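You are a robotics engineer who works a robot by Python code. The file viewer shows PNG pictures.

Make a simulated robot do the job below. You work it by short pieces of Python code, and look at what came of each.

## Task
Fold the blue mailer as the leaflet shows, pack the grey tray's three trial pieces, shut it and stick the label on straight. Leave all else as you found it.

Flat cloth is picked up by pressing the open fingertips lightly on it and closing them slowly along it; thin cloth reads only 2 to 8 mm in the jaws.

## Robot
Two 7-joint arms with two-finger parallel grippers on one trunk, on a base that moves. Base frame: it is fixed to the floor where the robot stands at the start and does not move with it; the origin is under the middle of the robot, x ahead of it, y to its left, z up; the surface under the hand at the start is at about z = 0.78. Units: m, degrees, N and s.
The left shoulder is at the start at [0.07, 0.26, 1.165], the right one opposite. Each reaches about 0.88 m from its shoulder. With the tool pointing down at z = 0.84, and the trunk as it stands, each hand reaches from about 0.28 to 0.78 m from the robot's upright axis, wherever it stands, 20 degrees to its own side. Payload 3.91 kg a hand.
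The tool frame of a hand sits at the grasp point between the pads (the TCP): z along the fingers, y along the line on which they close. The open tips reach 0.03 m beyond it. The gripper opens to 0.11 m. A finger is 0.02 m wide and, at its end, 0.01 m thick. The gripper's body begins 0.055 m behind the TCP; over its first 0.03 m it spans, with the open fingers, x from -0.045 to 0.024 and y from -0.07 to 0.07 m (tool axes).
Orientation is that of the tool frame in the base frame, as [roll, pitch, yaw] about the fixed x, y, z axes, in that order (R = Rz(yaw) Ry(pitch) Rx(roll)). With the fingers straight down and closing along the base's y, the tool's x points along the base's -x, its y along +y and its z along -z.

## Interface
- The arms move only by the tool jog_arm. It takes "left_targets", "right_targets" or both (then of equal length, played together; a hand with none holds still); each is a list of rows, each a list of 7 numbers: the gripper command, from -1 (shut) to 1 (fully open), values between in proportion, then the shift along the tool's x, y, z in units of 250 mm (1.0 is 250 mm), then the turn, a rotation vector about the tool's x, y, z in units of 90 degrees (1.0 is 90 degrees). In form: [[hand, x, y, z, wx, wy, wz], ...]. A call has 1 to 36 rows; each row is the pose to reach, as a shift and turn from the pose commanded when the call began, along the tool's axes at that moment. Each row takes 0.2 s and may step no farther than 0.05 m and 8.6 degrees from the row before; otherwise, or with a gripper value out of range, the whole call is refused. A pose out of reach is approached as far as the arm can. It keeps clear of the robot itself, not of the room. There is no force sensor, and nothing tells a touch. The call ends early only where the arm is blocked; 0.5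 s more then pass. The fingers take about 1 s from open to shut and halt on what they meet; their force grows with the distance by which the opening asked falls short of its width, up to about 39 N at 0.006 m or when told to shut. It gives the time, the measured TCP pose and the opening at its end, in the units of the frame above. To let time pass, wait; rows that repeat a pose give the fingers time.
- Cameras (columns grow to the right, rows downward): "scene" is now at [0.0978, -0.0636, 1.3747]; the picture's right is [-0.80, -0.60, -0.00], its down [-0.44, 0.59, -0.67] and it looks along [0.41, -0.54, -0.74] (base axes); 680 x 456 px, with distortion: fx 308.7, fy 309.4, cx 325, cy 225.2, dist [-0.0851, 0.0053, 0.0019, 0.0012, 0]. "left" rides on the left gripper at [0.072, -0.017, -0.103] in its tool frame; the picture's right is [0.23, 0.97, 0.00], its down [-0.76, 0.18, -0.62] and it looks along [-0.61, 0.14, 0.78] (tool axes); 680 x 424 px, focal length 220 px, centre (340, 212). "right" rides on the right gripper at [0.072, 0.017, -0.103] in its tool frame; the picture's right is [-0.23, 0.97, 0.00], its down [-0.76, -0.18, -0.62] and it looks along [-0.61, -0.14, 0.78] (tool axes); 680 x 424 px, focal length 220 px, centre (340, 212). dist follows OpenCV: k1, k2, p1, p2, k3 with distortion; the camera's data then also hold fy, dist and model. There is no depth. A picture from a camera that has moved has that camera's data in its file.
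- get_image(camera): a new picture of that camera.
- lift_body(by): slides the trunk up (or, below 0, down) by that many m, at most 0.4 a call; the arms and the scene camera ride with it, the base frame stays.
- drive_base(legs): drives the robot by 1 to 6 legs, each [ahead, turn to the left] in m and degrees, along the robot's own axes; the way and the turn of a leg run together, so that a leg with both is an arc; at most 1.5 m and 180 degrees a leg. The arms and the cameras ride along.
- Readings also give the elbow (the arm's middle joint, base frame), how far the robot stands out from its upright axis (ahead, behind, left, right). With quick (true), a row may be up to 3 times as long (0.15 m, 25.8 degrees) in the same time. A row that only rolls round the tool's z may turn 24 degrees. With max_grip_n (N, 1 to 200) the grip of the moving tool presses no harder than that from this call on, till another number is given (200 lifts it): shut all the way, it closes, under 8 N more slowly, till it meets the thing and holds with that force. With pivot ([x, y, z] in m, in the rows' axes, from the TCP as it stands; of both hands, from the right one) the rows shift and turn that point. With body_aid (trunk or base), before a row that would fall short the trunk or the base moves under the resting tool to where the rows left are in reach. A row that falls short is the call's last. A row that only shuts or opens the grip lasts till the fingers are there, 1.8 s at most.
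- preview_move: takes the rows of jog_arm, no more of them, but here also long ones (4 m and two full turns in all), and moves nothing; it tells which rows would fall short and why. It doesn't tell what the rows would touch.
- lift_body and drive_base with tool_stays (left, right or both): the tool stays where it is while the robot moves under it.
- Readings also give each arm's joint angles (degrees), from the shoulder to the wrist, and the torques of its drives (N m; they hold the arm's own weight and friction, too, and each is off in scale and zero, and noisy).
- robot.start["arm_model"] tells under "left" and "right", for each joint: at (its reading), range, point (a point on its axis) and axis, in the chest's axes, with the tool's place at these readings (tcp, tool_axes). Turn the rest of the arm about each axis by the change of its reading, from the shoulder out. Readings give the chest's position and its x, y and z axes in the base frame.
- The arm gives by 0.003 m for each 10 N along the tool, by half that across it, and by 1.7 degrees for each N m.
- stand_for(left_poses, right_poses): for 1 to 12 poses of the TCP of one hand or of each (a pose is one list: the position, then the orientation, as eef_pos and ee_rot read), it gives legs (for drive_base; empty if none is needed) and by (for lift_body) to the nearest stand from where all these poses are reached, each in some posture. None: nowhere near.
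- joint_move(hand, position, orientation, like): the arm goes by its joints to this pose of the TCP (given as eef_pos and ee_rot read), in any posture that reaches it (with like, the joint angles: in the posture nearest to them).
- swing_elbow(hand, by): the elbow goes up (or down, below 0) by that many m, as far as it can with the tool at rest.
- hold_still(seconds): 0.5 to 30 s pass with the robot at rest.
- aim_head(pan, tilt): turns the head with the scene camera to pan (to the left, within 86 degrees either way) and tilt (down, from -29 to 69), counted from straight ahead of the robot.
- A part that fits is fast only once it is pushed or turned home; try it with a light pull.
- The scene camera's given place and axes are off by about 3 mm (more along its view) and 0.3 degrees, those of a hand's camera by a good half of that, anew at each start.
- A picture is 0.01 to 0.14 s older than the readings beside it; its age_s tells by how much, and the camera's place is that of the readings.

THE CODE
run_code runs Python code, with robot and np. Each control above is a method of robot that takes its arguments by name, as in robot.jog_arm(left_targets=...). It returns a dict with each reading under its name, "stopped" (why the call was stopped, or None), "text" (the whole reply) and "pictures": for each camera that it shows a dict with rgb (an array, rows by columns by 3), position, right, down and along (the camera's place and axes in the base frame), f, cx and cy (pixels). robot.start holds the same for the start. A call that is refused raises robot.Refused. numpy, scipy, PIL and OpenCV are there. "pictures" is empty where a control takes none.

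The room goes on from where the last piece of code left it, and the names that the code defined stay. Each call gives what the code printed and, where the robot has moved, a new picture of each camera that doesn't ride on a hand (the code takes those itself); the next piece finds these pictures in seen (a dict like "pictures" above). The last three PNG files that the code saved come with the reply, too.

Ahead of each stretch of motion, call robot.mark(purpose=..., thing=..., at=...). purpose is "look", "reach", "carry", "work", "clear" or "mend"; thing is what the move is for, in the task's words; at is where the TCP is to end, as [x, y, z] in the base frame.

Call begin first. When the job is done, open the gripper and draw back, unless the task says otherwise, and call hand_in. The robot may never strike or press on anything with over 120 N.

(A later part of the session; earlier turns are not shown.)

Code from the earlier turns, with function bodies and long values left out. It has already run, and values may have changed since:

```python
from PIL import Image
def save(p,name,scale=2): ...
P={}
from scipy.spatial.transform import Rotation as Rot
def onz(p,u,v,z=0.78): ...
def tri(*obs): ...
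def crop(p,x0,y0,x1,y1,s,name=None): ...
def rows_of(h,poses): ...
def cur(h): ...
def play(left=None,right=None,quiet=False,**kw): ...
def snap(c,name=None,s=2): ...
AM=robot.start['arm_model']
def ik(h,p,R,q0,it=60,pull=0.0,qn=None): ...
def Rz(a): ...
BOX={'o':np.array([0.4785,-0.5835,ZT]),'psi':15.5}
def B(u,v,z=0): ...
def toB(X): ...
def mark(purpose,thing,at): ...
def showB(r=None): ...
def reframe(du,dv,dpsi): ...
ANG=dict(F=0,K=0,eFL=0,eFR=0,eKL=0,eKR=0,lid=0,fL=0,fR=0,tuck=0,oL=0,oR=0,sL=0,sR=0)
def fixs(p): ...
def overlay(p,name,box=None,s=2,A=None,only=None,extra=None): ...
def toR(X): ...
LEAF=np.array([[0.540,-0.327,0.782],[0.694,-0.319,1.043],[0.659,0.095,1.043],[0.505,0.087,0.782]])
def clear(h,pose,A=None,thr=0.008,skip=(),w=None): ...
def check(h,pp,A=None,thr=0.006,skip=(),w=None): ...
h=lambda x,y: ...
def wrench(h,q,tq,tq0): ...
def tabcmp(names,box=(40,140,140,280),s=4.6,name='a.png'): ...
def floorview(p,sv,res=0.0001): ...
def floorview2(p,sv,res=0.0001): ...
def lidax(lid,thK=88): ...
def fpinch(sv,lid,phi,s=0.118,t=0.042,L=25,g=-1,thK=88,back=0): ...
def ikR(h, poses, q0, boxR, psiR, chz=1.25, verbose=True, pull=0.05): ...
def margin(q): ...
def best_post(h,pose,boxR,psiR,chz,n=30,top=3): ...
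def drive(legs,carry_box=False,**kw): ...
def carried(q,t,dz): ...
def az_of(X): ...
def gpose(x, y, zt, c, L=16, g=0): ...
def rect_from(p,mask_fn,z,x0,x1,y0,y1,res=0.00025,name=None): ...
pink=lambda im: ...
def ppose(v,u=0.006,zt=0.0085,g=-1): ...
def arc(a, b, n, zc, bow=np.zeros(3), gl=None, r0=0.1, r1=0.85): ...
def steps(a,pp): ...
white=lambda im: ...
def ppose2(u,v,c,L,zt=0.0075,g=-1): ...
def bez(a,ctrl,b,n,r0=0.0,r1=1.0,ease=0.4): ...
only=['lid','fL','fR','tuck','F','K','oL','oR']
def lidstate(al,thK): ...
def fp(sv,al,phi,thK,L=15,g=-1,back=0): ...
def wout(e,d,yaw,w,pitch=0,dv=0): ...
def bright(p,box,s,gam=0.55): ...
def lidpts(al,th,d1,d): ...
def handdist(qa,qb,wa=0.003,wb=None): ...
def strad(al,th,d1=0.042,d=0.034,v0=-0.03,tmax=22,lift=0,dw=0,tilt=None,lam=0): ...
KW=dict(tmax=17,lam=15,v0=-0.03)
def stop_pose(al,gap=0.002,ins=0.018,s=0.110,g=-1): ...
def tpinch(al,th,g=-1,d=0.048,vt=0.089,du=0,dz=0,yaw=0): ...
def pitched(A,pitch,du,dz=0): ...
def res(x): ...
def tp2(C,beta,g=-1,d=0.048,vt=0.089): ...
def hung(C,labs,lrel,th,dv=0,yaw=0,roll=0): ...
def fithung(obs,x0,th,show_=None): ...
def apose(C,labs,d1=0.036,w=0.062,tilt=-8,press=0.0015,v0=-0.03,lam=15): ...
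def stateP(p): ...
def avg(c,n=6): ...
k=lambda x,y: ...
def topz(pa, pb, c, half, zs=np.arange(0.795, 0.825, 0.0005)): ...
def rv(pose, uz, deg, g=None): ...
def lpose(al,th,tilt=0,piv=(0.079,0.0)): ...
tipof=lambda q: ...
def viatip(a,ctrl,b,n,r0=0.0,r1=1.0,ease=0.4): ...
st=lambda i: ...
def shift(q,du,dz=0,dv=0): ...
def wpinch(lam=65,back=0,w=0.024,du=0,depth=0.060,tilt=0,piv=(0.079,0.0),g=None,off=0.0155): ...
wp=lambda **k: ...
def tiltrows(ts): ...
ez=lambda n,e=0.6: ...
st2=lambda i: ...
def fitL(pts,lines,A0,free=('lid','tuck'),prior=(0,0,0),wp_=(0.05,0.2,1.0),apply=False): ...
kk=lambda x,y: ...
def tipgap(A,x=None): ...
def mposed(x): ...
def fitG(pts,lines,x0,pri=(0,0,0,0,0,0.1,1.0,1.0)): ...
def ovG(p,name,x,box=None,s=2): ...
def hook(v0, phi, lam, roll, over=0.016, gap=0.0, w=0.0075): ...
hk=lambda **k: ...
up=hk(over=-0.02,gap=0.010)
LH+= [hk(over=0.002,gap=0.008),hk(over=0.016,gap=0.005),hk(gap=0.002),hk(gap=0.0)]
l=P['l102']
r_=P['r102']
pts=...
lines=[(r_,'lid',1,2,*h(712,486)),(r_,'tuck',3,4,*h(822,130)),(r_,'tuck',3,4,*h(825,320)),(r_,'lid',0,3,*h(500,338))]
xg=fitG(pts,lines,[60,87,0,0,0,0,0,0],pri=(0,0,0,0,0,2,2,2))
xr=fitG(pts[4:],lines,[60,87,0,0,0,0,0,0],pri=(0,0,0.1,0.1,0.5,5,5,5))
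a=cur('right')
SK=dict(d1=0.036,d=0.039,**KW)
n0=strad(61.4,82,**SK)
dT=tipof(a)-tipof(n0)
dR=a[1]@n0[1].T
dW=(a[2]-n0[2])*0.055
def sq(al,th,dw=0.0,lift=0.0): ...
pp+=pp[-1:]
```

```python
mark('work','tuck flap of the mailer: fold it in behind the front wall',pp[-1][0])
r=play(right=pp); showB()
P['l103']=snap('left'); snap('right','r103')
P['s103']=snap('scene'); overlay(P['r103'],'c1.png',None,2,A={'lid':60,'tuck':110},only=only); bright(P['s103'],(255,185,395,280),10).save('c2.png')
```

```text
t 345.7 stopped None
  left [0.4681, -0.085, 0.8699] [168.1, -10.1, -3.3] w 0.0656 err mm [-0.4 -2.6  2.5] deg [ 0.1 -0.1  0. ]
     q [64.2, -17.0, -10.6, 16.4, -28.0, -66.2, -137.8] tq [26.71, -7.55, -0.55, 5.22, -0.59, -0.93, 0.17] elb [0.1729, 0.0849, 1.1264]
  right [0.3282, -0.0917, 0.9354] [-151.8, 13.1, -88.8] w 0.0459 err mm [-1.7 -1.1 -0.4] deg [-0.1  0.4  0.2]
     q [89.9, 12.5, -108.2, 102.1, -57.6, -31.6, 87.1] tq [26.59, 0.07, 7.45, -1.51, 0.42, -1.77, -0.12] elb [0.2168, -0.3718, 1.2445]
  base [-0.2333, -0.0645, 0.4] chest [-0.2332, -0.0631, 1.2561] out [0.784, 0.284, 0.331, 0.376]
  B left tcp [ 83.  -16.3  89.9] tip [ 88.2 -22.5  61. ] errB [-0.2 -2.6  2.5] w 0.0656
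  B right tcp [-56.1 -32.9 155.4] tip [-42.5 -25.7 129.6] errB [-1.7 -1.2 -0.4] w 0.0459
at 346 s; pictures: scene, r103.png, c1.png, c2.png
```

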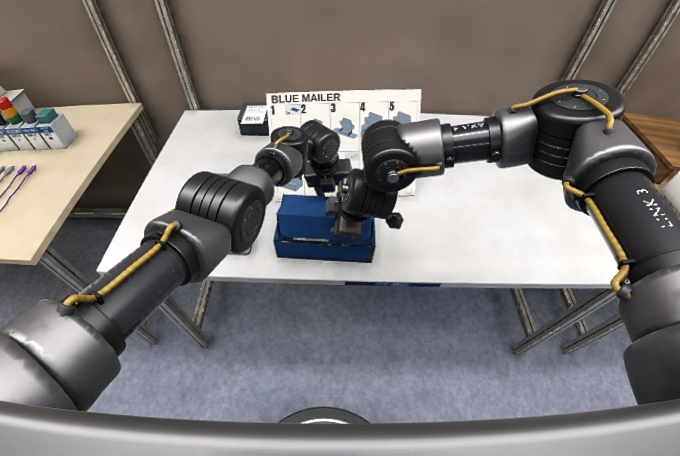

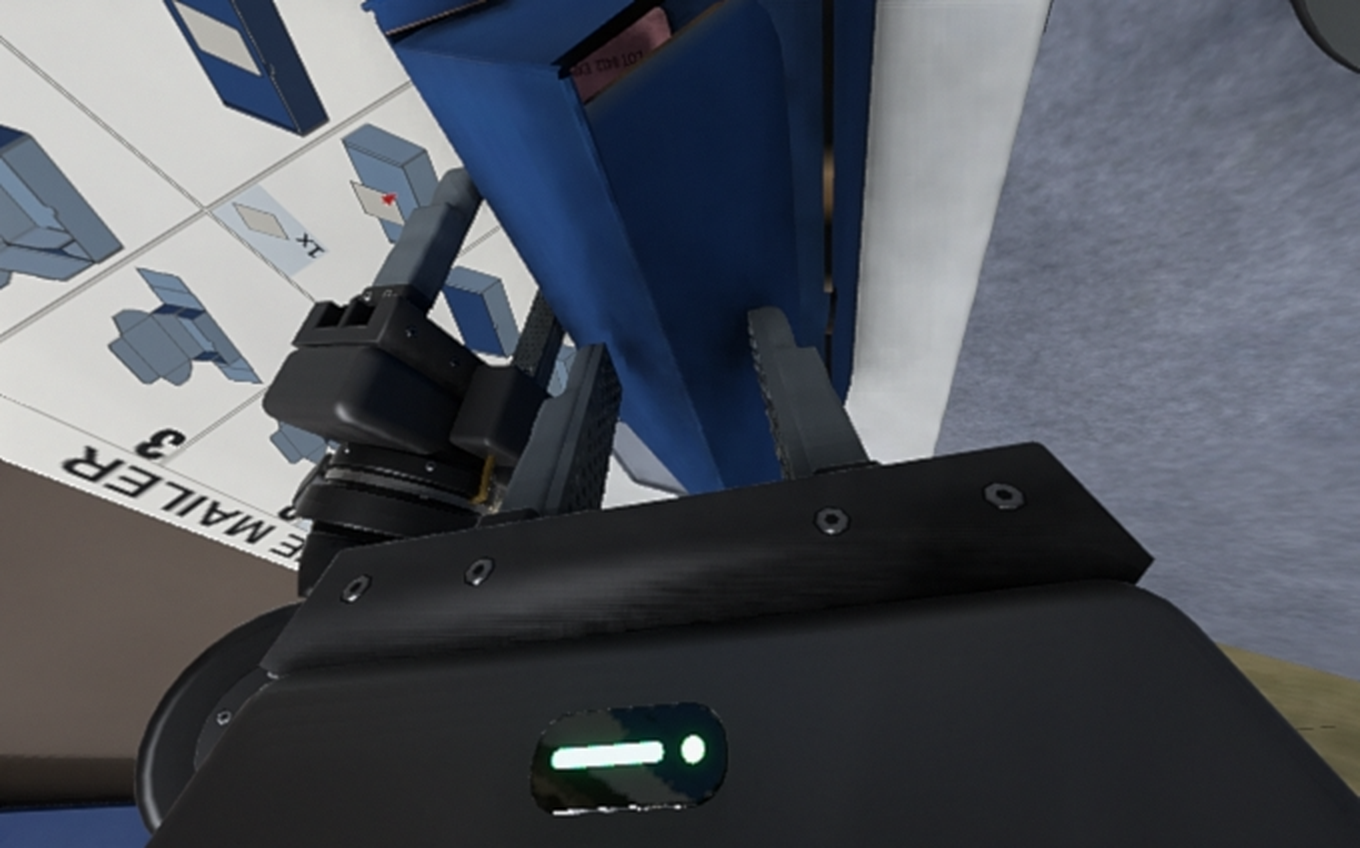

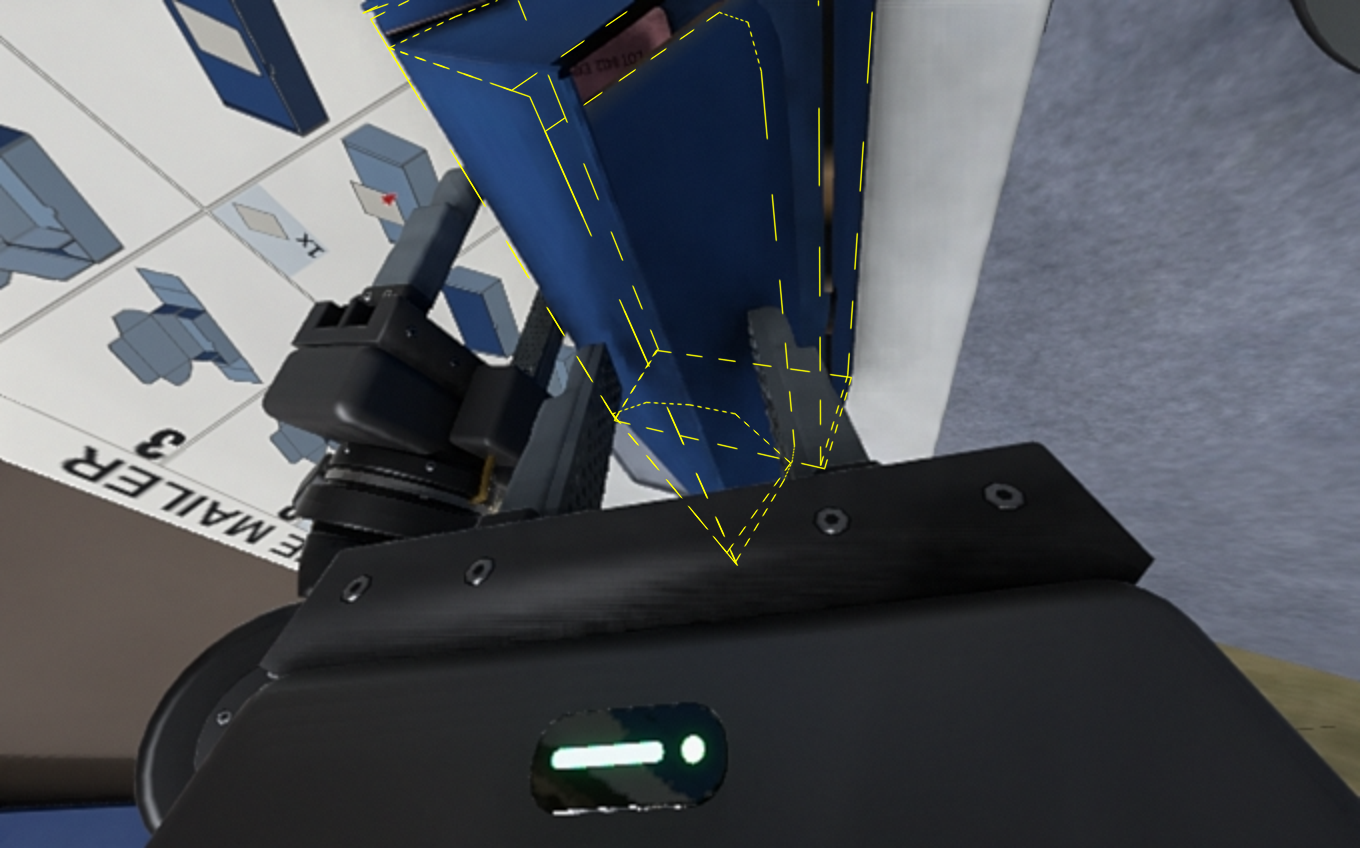

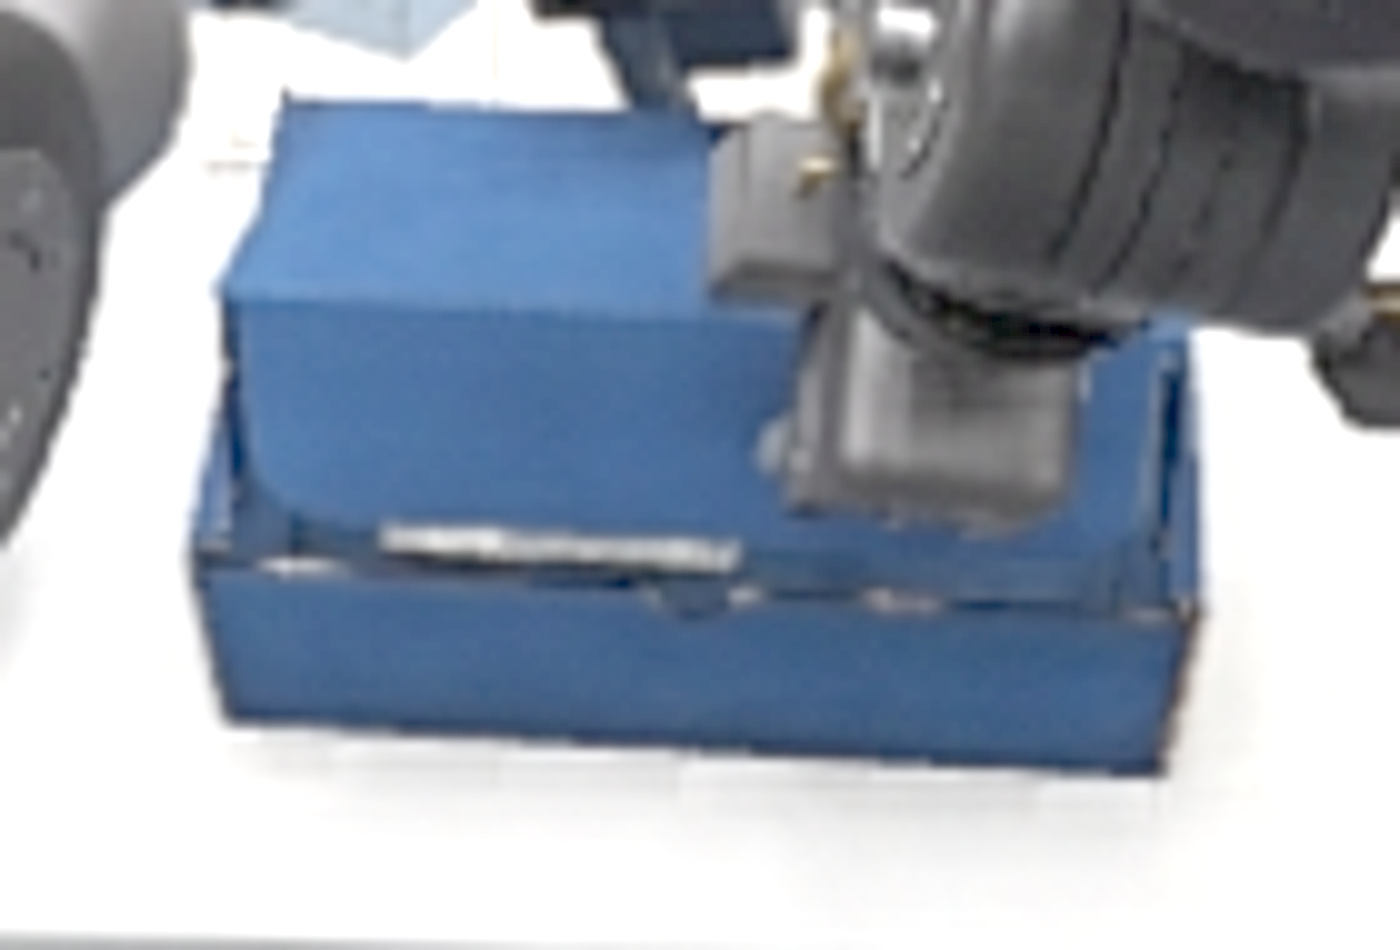

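```python
r_=P['r103']
pts=[(r_,'lid',2,*h(565,71)),(r_,'oR',1,*h(364,6)),(r_,'tuck',7,*h(585,107))]
lines=[(r_,'lid',1,2,*h(721,486)),(r_,'lid',1,2,*h(665,330)),(r_,'tuck',3,4,*h(787,110)),(r_,'tuck',3,4,*h(800,310)),(r_,'lid',0,3,*h(545,300)),(r_,'F',1,2,*h(828,30)),(r_,'F',1,2,*h(828,280)),(r_,'F',0,3,*h(873,30)),(r_,'F',0,3,*h(853,370))]
xr=fitG(pts,lines,[61,108,0,0,0,0,0,0],pri=(0,0,0.1,0.1,0.5,5,5,5))
print(tipgap({'lid':xr[0]+1,'tuck':xr[1]},[xr[2],xr[3],xr[4]]), np.round(lidpts(xr[0],xr[1],0,0)[3]*1000,1))
for al in (62,64,66,70): print(al,np.round(lidpts(al,xr[1],0,0)[3]*1000,1))
```

```text
{'al': 61.2, 'th': 108.0, 'du': -2.4, 'dv': -1.2, 'dpsi': 0.1, 'pitch': 0.1, 'roll': -0.1, 'dz': -0.0} res [ 1.5 -0.3 -0.2  0.8 -1.8 -0.1  0.5 -0.4  0.5 -0.7  0.  -0.1 -1.   2.
 -0.8]
[('A', array([-19.4, -35.4, 138.1]), 'd', np.float64(35.4), 'gap', np.float64(5.4)), ('B', array([-60.1, -34.1, 116.9]), 'd', np.float64(33.0), 'gap', np.float64(-0.9))] [-66.7  81. ]
62 [-66.7  79. ]
64 [-66.7  73.9]
66 [-66.5  68.9]
70 [-65.5  58.8]
at 346 s; pictures: none, as the robot has not moved
```

```python
def aq(al,tilt,w,press=0.0,d1=0.036):
    n=apose(lidpts(al,100,0,0)[2],al,d1=d1,w=w,tilt=tilt,press=press); R=dR@n[1]; return tipof(n)+dT-0.03*R[:,2],R,n[2]
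a=cur('right'); W0=(a[2]+1)*0.055
seq=[(61.5,-29.5,W0),(64.5,-32,W0),(67.5,-34,W0),(70,-33,W0+0.005),(72,-28,0.057),(74.5,-21,0.062),(78,-15,0.064),(82,-11,0.064),(86,-9,0.064),(89,-8,0.064),(91,-8,0.064)]
pp=[aq(*q) for q in seq]; print(steps(a,pp))
th_of=lambda al:108 if al<70.5 else 180-al-np.degrees(np.arcsin((lidpts(al,90,0,0)[2][0]+0.074)/0.07))
for q,sq_ in zip(pp,seq):
    p,R,g=q; w=(g+1)*0.055; al=sq_[0]
    print(al,round(th_of(al)),'A',np.round(toB(p+R@[0.01,-w/2,0.03])*1000,1),'B',np.round(toB(p+R@[0.01,w/2,0.03])*1000,1),clear('right',(p+[0,0,-0.001],R,g),{'lid':al+1,'tuck':th_of(al)},0.009),round(handdist(cur('left'),q,0.066),3))
p,R,g=a; print('now A',np.round(toB(p+R@[0.01,-W0/2,0.03])*1000,1),'B',np.round(toB(p+R@[0.01,W0/2,0.03])*1000,1))
print(robot.preview_move(right_targets=rows_of('right',pp))['text'][:200])
```

```text
(np.float64(0.008), np.float64(7.0))
61.5 108 A [-22.1 -34.8 133.7] B [-61.6 -33.4 110.7] ['f+/tuck 0', 'f-/lid 1'] 0.045
64.5 108 A [-24.7 -34.8 128.5] B [-63.3 -33.4 103.7] ['f+/tuck 1', 'f-/lid 1'] 0.049
67.5 108 A [-27.2 -34.8 123.1] B [-64.8 -33.5  97. ] ['f+/tuck 1', 'f-/lid 1'] 0.053
70 108 A [-29.1 -34.8 118.5] B [-71.3 -33.4  90.3] ['f+/F 8', 'f+/tuck 7', 'f-/lid 1'] 0.055
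72 100 A [-30.6 -35.  114.6] B [-80.6 -33.2  87.3] ['f-/lid 1'] 0.057
74.5 100 A [-32.3 -35.1 109.8] B [-89.9 -33.1  86.9] ['f-/lid 1'] 0.056
78 98 A [-34.3 -35.1 103. ] B [-95.8 -33.   85.7] ['f-/lid 1'] 0.056
82 95 A [-35.9 -35.1  95.2] B [-98.5 -33.   82.2] ['f-/lid 1'] 0.055
86 92 A [-36.9 -35.2  87.2] B [-99.9 -33.   76.5] ['f-/lid 1'] 0.052
89 90 A [-37.2 -35.2  81.3] B [-100.5  -33.    71.6] ['f-/lid 1'] 0.051
91 88 A [-37.3 -35.2  77.3] B [-100.5  -33.    67.7] ['f-/lid 1'] 0.051
now A [-19.6 -34.8 138.5] B [-60.  -33.4 117.2]
every row is in reach
at 346 s; pictures: scene
```

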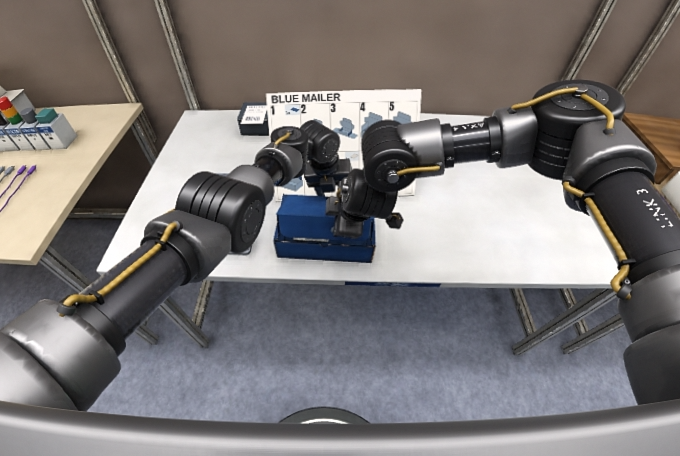

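```python
mark('work','lid of the mailer: shut it',pp[-1][0])
r=play(right=pp[:4],quiet=True)
P['r104']=snap('right')
r=play(right=pp[4:]) if not r['stopped'] else r
showB()
snap('left','l105'); snap('right','r105')
P['s105']=snap('scene'); bright(P['s105'],(255,185,395,280),10).save('c2.png')
```

```text
t 348.7 stopped None
  left [0.4675, -0.0846, 0.868] [168.3, -10.0, -3.6] w 0.0655 err mm [-1.  -2.2  0.6] deg [ 0.3 -0.  -0.2]
     q [64.0, -16.8, -10.9, 17.7, -29.9, -67.3, -135.9] tq [30.15, -5.86, -0.66, 5.44, -0.04, 0.29, 0.12] elb [0.1744, 0.0848, 1.1225]
  right [0.3101, -0.0921, 0.8834] [-170.6, 14.6, -93.3] w 0.0634 err mm [-0.7 -2.6 -0.3] deg [-0.3 -0.4  0.3]
     q [85.3, 12.5, -106.9, 91.5, -56.4, -12.4, 81.5] tq [25.24, -0.47, 7.23, 0.74, 0.36, -0.41, -0.03] elb [0.213, -0.3729, 1.2097]
  base [-0.2333, -0.0645, 0.4] chest [-0.2328, -0.0636, 1.2523] out [0.783, 0.284, 0.331, 0.383]
  B left tcp [ 82.3 -16.   88. ] tip [ 87.5 -22.   59.1] errB [-0.8 -2.2  0.6] w 0.0655
  B right tcp [-74.1 -34.6 103.4] tip [-69.3 -27.1  74.8] errB [-0.6 -2.6 -0.3] w 0.0634
at 349 s; pictures: scene, l105.png, r105.png, c2.png
```

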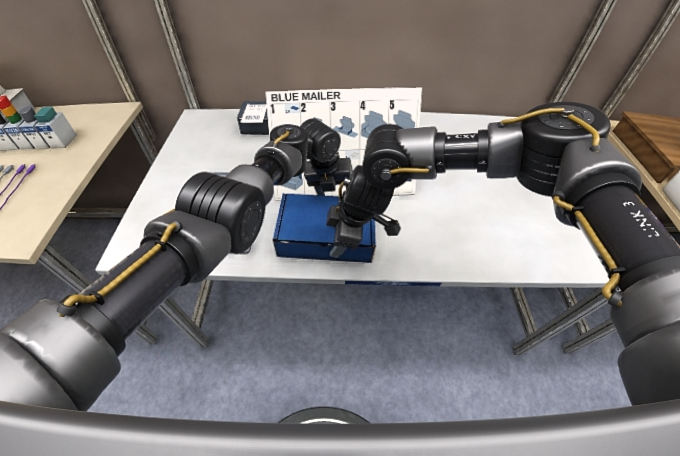

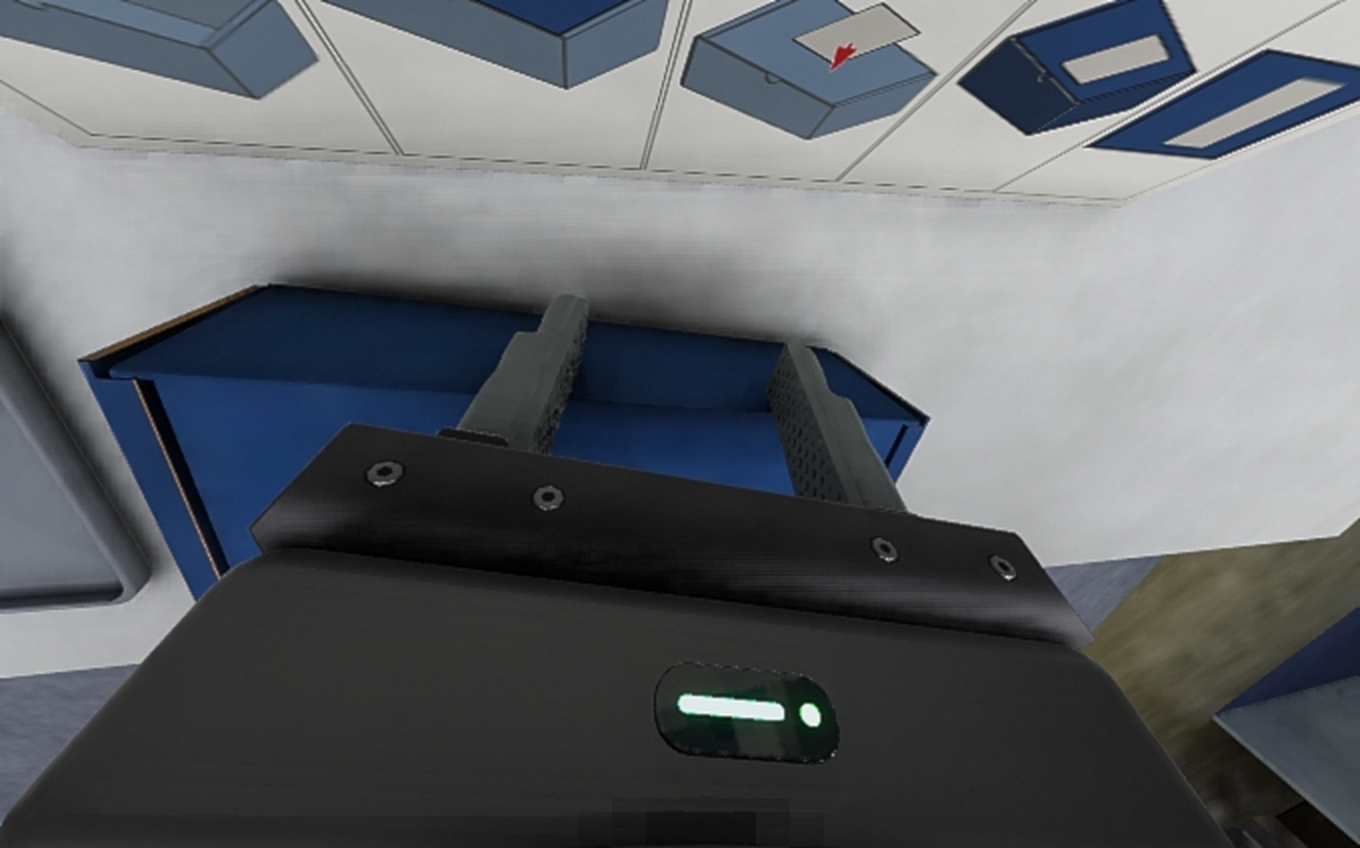

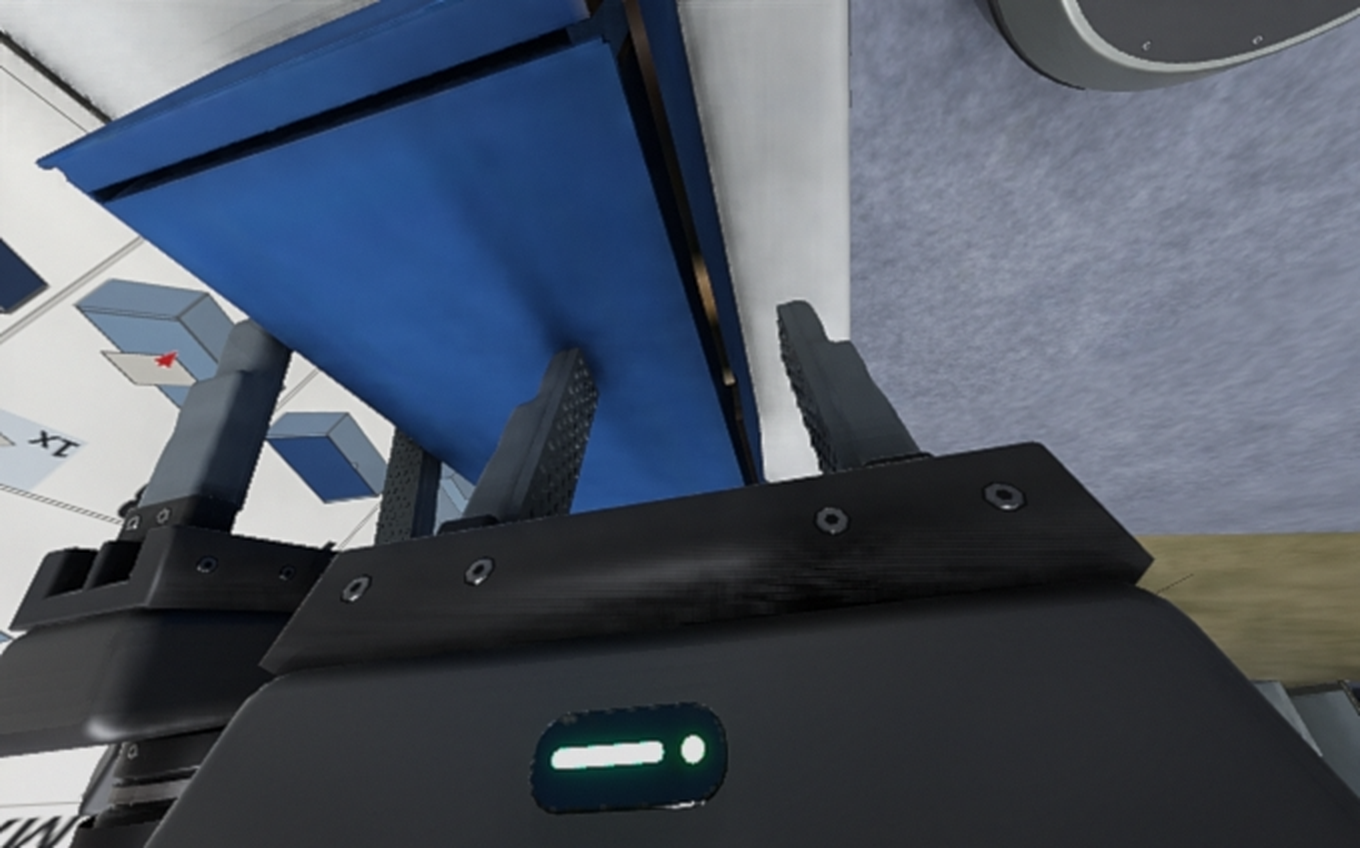

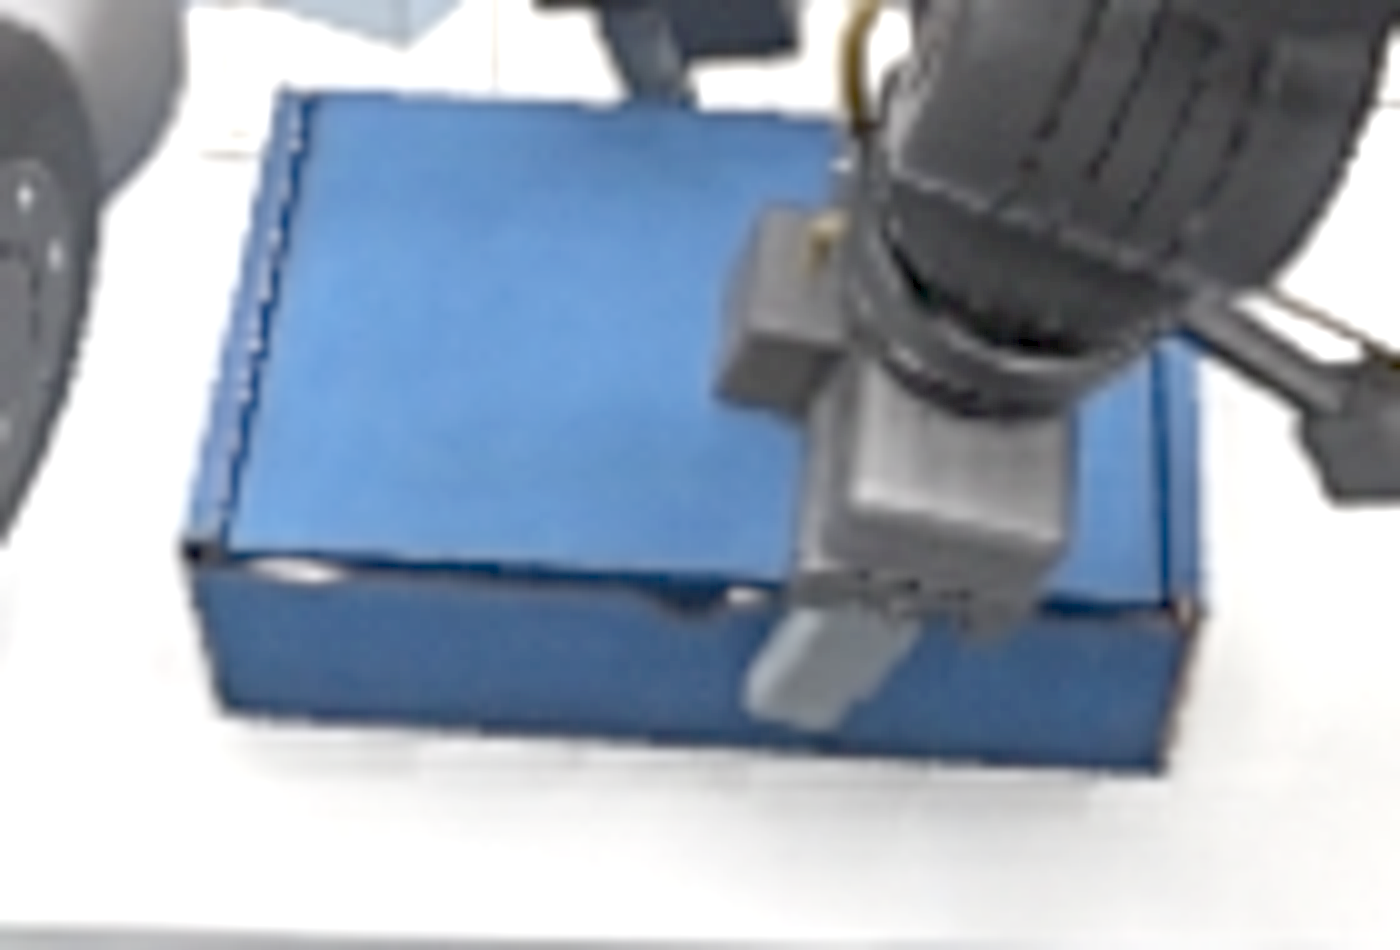

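```python
print(LEAF)
r_=avg('right'); P['r105']=r_; l=avg('left',10); P['l105']=l
pts=[(r_,'lid',2,*h(608,42)),(r_,'oR',1,*h(38,162))]
lines=[(r_,'lid',1,2,*h(745,480)),(r_,'lid',2,3,*h(150,192)),(r_,'lid',0,3,*h(440,460)),(r_,'lid',0,3,*h(150,238)),(r_,'F',1,2,*h(640,40)),(r_,'F',1,2,*h(728,378)),(r_,'F',0,3,*h(679,5)),(r_,'F',0,3,*h(762,440))]
xr=fitG(pts,lines,[90,88,0,0,0,0,0,0],pri=(0,5,0.1,0.1,0.5,5,5,5))
bright(r_,(240,0,400,120),8).save('c1.png')
crop(l,330,0,680,100,4.5,'c2.png')
```

```text
[[ 0.54  -0.327  0.782]
 [ 0.694 -0.319  1.043]
 [ 0.659  0.095  1.043]
 [ 0.505  0.087  0.782]]
{'al': 88.8, 'th': 88.0, 'du': -6.0, 'dv': -1.9, 'dpsi': 0.2, 'pitch': 0.4, 'roll': -0.1, 'dz': -0.0} res [ 0.4 -0.2  1.7  1.8 -2.   3.2 -0.4 -1.6 -1.4 -1.3  3.3  1.6]
at 349 s; pictures: c1.png, c2.png
```

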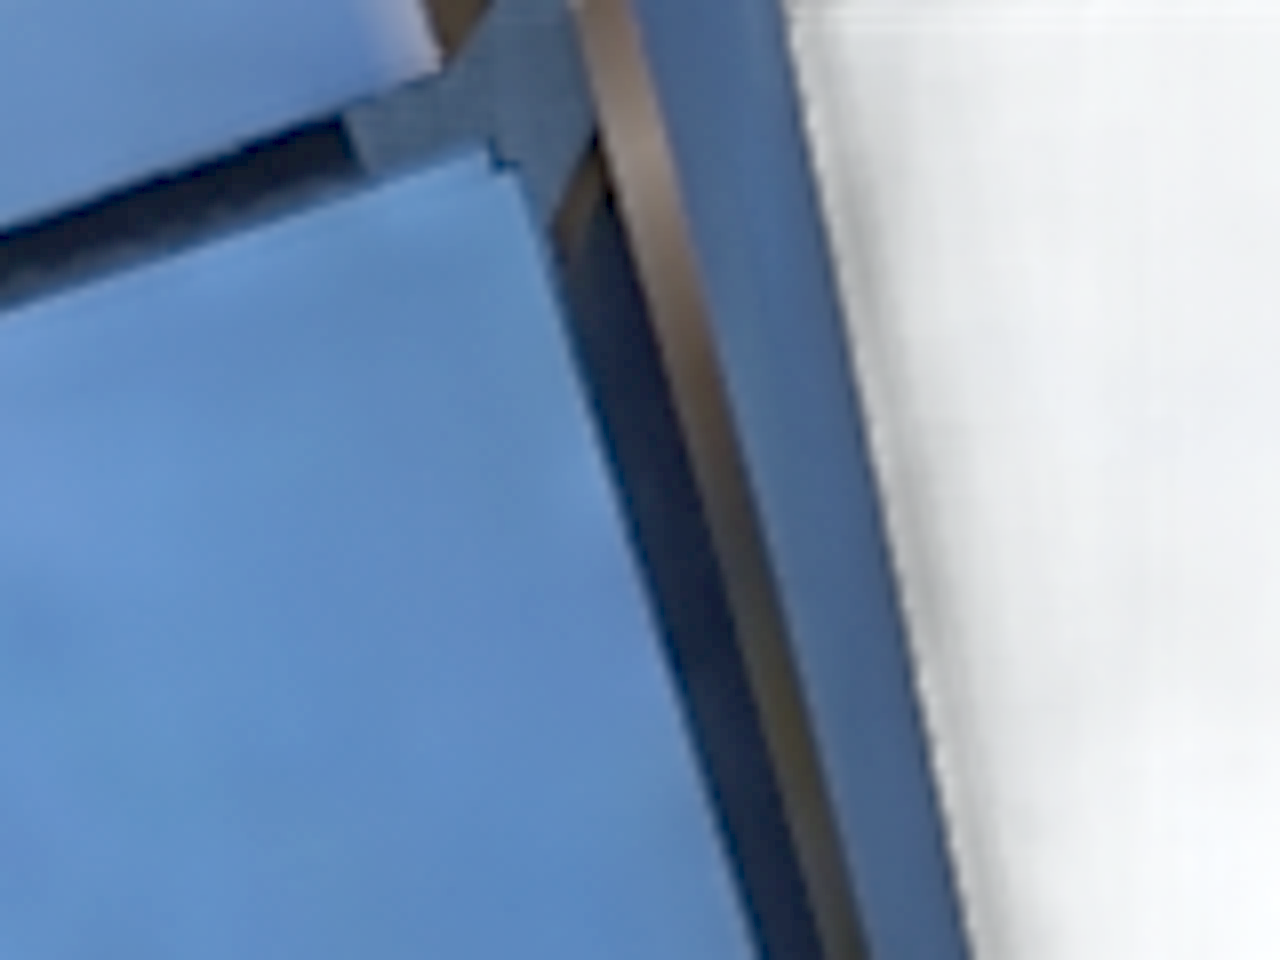

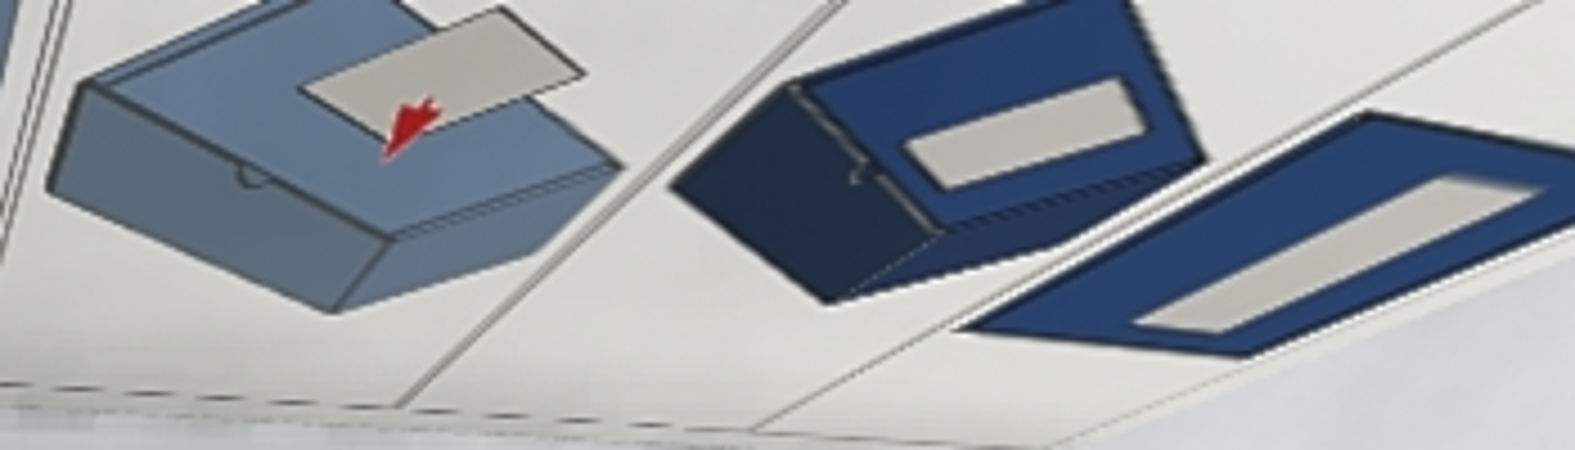

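```python
s=avg('scene',12); P['s105']=s
im=Image.new('RGB',(1600,1200),(255,255,255))
im.paste(crop(s,228,92,288,142,13),(0,0))
im.paste(crop(P['s2'],235,150,335,235,8),(800,0))
im.paste(crop(P['l72'],0,70,90,200,4.2),(0,652))
im.save('c1.png')
for nm in ('s1','s2','s3','s4','s9'): print(nm,P[nm]['position'],P[nm]['along'])
save(P['s2'],'c2.png')
```

```text
s1 [0.1335 0.0069 1.3828] [ 0.7409  0.0648 -0.6685]
s2 [0.1339 0.0053 1.3832] [ 0.7407  0.0656 -0.6686]
s3 [ 0.0558 -0.0813  1.3789] [ 0.0495 -0.7055 -0.707 ]
s4 [ 0.0788 -0.6952  1.4504] [ 0.5995  0.1424 -0.7876]
s9 [ 0.0771 -0.6962  1.4548] [ 0.6005  0.1431 -0.7867]
at 349 s; pictures: c1.png, c2.png
```

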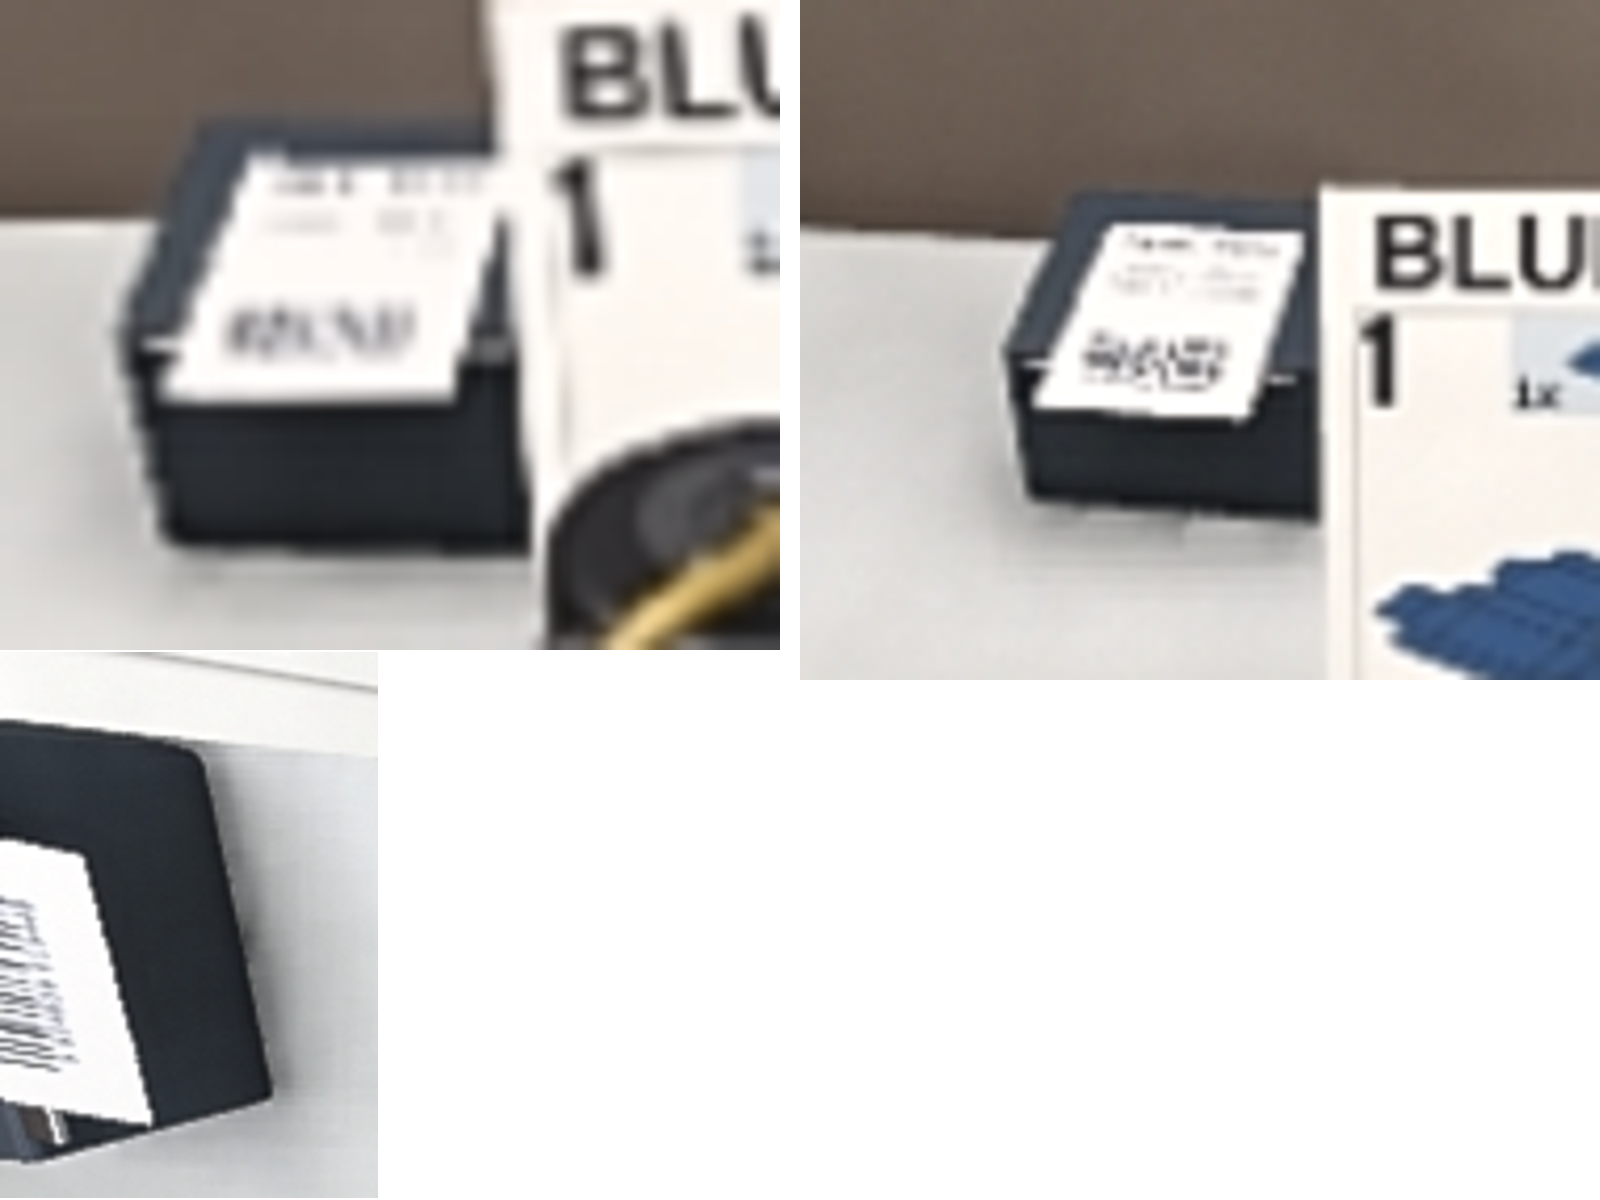

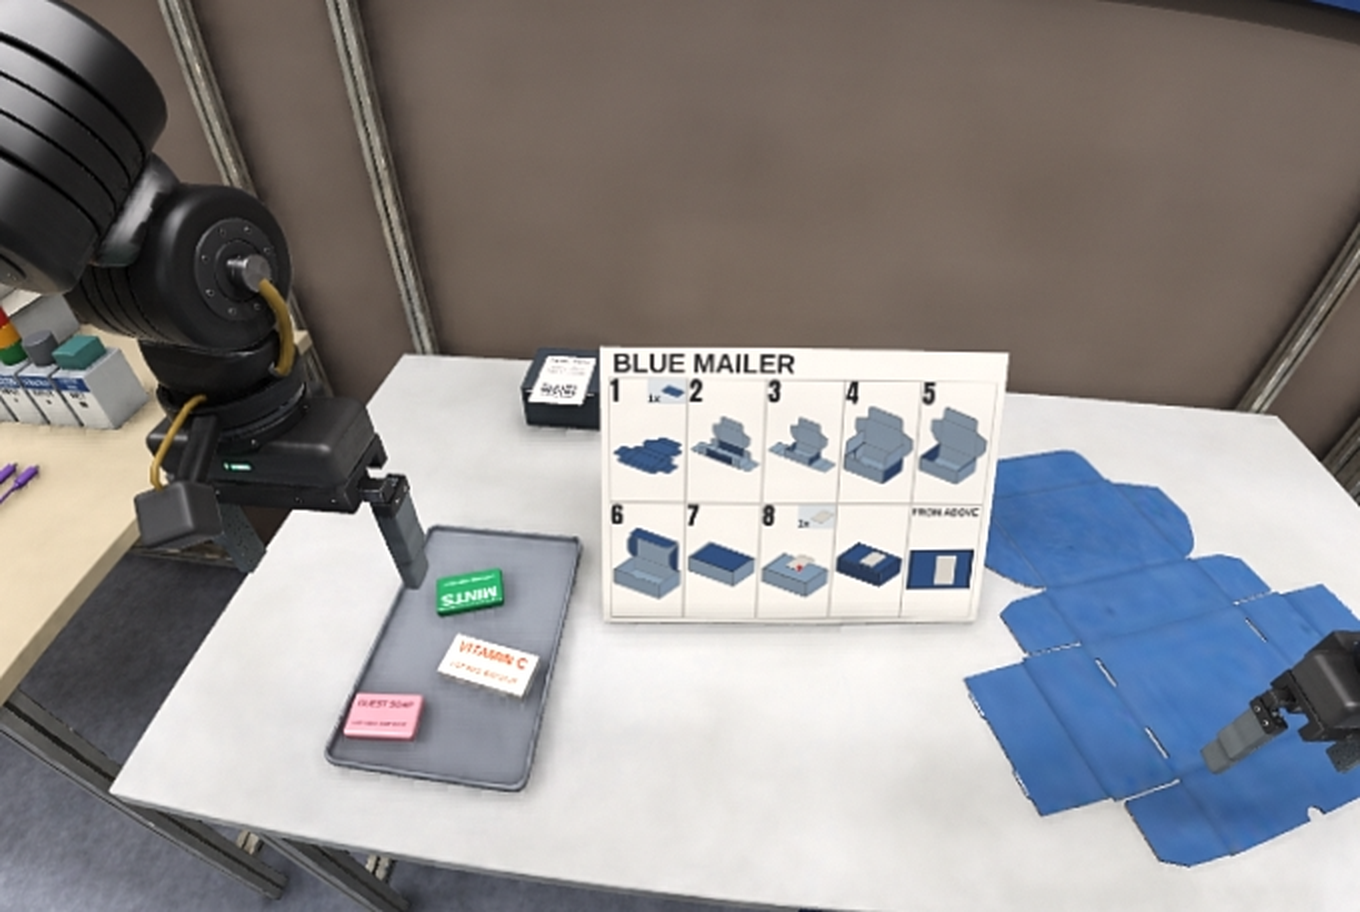

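```python
a1=lambda x,y:(228+x/13-0.5,92+y/13-0.5); a2=lambda x,y:(235+(x-800)/8-0.5,150+y/8-0.5); a3=lambda x,y:(x/4.2-0.5,70+(y-652)/4.2-0.5)
s,s2,l7=fixs(P['s105']),fixs(P['s2']),P['l72']
LB={}
LB['nl']=tri((s,*a1(160,397)),(s2,*a2(1033,405)),(l7,*a3(153,1125)))
LB['nr']=tri((s,*a1(455,400)),(s2,*a2(1250,417)),(l7,*a3(87,856)))
LB['fl']=tri((s,*a1(252,155)),(s2,*a2(1113,224)))
LB['fr']=tri((s,*a1(507,160)),(s2,*a2(1302,232)))
LB['blk_bl']=tri((s,*a1(168,542)),(s2,*a2(1030,497)),(l7,*a3(272,1097)))
for k_,v in LB.items(): print(k_,np.round(v[0],4),np.round(v[1],1).tolist())
z=LB['nl'][0][2]
for p,f,q in ((s,a1,((160,397),(455,400),(507,160),(252,155))),(s2,a2,((1033,405),(1250,417),(1302,232),(1113,224)))):
    print(np.round([onz(p,*f(*c),z) for c in q],4).tolist())
print(onz(l7,*a3(205,762),0.78),onz(l7,*a3(272,1097),0.78))
print(robot.start['arm_model']['left'] if 0 else [ (j.get('range')) for j in robot.start['arm_model']['left']['joints']] if isinstance(robot.start['arm_model']['left'],dict) and 'joints' in robot.start['arm_model']['left'] else list(robot.start['arm_model']['left']))
```

```text
nl [0.8052 0.2341 0.8576] [[0.2, 0.0], [0.3, 0.4], [-1.1, 1.3]]
nr [0.7959 0.1549 0.8632] [[-0.2, -0.3], [0.2, 0.7], [-1.4, -0.0]]
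fl [0.9042 0.2259 0.87  ] [[-0.1, 0.0], [0.1, -0.0]]
fr [0.928  0.1593 0.8539] [[0.1, -0.1], [-0.2, 0.0]]
blk_bl [0.8331 0.2502 0.7922] [[0.3, 0.1], [0.5, 0.3], [-0.7, 1.7]]
[[0.8054, 0.2347, 0.8576], [0.8025, 0.1559, 0.8576], [0.9212, 0.1583, 0.8576], [0.9256, 0.2317, 0.8576]]
[[0.8069, 0.2354, 0.8576], [0.8062, 0.1578, 0.8576], [0.9228, 0.1577, 0.8576], [0.9226, 0.2317, 0.8576]]
[0.83833716 0.13831754 0.78      ] [0.84283611 0.25280229 0.78      ]
['at', 'range', 'point', 'axis', 'slides', 'tcp', 'tool_axes']
at 349 s; pictures: none, as the robot has not moved
```

```python
print(robot.start['arm_model']['left']['range'])
reframe(-0.003,-0.001,0.1); ANG.update(lid=91,tuck=88); print(BOX)
def hpose(tip,head,pitch,g=-1,side=1):
    # tool along heading/pitch (down>0), jaws upright, camera to the left (side=1) or right
    z=Rz(head)@np.array([np.cos(np.radians(pitch)),0,-np.sin(np.radians(pitch))]); x=Rz(head)@np.array([0,side,0.])
    R=np.array([x,np.cross(z,x),z]).T; return np.asarray(tip,float)-0.03*z,R,g
```

```text
[[-66.0, 170.0], [-23.0, 147.0], [-147.0, 147.0], [2.0, 144.0], [-84.0, 84.0], [-115.0, 115.0], [-172.0, 172.0]]
{'o': array([ 0.38343036, -0.06360429,  0.78      ]), 'psi': np.float64(-3.962865678027701)}
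at 349 s; pictures: none, as the robot has not moved
```

```python
lo,hi=np.array(AM['left']['range']).T
def solve(h_,pose,bx,by,bh,chz,seeds):
    Q=Rz(-bh); p=Q@(pose[0]-[bx,by,chz]); R=Q@pose[1]; best=None
    for q0 in seeds:
        q,e=ik(h_,p,R,q0,it=80,pull=0.15); m=np.min(np.minimum(q-lo,hi-q))
        if best is None or (e<0.002,m-1000*e)>(best[1]<0.002,best[2]-1000*best[1]): best=(q,e,m)
    return best
seeds=[[50,20,-60,60,0,30,0],[20,20,-20,90,0,0,-60],[40,40,-90,90,-30,30,100],[30,10,0,70,0,-20,90]]
for side in (1,-1):
  for head in (0,-20,-35):
    pick=hpose([0.822,0.2,0.858],head,6,side=side); place=hpose(B(-0.046,-0.016,0.092),head-3.3,8,side=side)
    for chz in (1.25,1.15,1.05):
        o=[]
        for bx in (-0.10,-0.05,0.0):
            q,e,m=solve('left',pick,bx,-0.0645,0,chz,seeds); o.append('%.2f:%s'%(bx,'x' if e>0.002 else '%d'%m))
        o.append('|')
        for bx in (-0.35,-0.28,-0.22,-0.15):
            q,e,m=solve('left',place,bx,-0.0645,0,chz,seeds); o.append('%.2f:%s'%(bx,'x' if e>0.002 else '%d'%m))
        print(side,head,chz,*o)
```

```text
1 0 1.25 -0.10:x -0.05:12 0.00:41 | -0.35:21 -0.28:21 -0.22:20 -0.15:19
1 0 1.15 -0.10:17 -0.05:44 0.00:50 | -0.35:22 -0.28:18 -0.22:14 -0.15:12
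1 0 1.05 -0.10:44 -0.05:50 0.00:55 | -0.35:24 -0.28:9 -0.22:3 -0.15:0
1 -20 1.25 -0.10:x -0.05:x 0.00:40 | -0.35:35 -0.28:37 -0.22:37 -0.15:35
1 -20 1.15 -0.10:x -0.05:43 0.00:57 | -0.35:38 -0.28:38 -0.22:29 -0.15:19
1 -20 1.05 -0.10:34 -0.05:57 0.00:62 | -0.35:41 -0.28:28 -0.22:18 -0.15:7
1 -35 1.25 -0.10:x -0.05:x 0.00:x | -0.35:42 -0.28:46 -0.22:44 -0.15:34
1 -35 1.15 -0.10:x -0.05:11 0.00:50 | -0.35:47 -0.28:39 -0.22:29 -0.15:18
1 -35 1.05 -0.10:x -0.05:43 0.00:64 | -0.35:43 -0.28:29 -0.22:18 -0.15:7
-1 0 1.25 -0.10:x -0.05:13 0.00:33 | -0.35:16 -0.28:17 -0.22:17 -0.15:17
-1 0 1.15 -0.10:18 -0.05:35 0.00:40 | -0.35:18 -0.28:15 -0.22:13 -0.15:11
-1 0 1.05 -0.10:34 -0.05:39 0.00:44 | -0.35:16 -0.28:7 -0.22:2 -0.15:0
-1 -20 1.25 -0.10:x -0.05:x 0.00:40 | -0.35:28 -0.28:32 -0.22:33 -0.15:34
-1 -20 1.15 -0.10:x -0.05:42 0.00:44 | -0.35:32 -0.28:33 -0.22:28 -0.15:19
-1 -20 1.05 -0.10:31 -0.05:42 0.00:38 | -0.35:32 -0.28:28 -0.22:18 -0.15:7
-1 -35 1.25 -0.10:x -0.05:x 0.00:x | -0.35:34 -0.28:39 -0.22:42 -0.15:33
-1 -35 1.15 -0.10:x -0.05:8 0.00:45 | -0.35:38 -0.28:38 -0.22:28 -0.15:18
-1 -35 1.05 -0.10:x -0.05:37 0.00:37 | -0.35:37 -0.28:29 -0.22:18 -0.15:7
at 349 s; pictures: none, as the robot has not moved
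```

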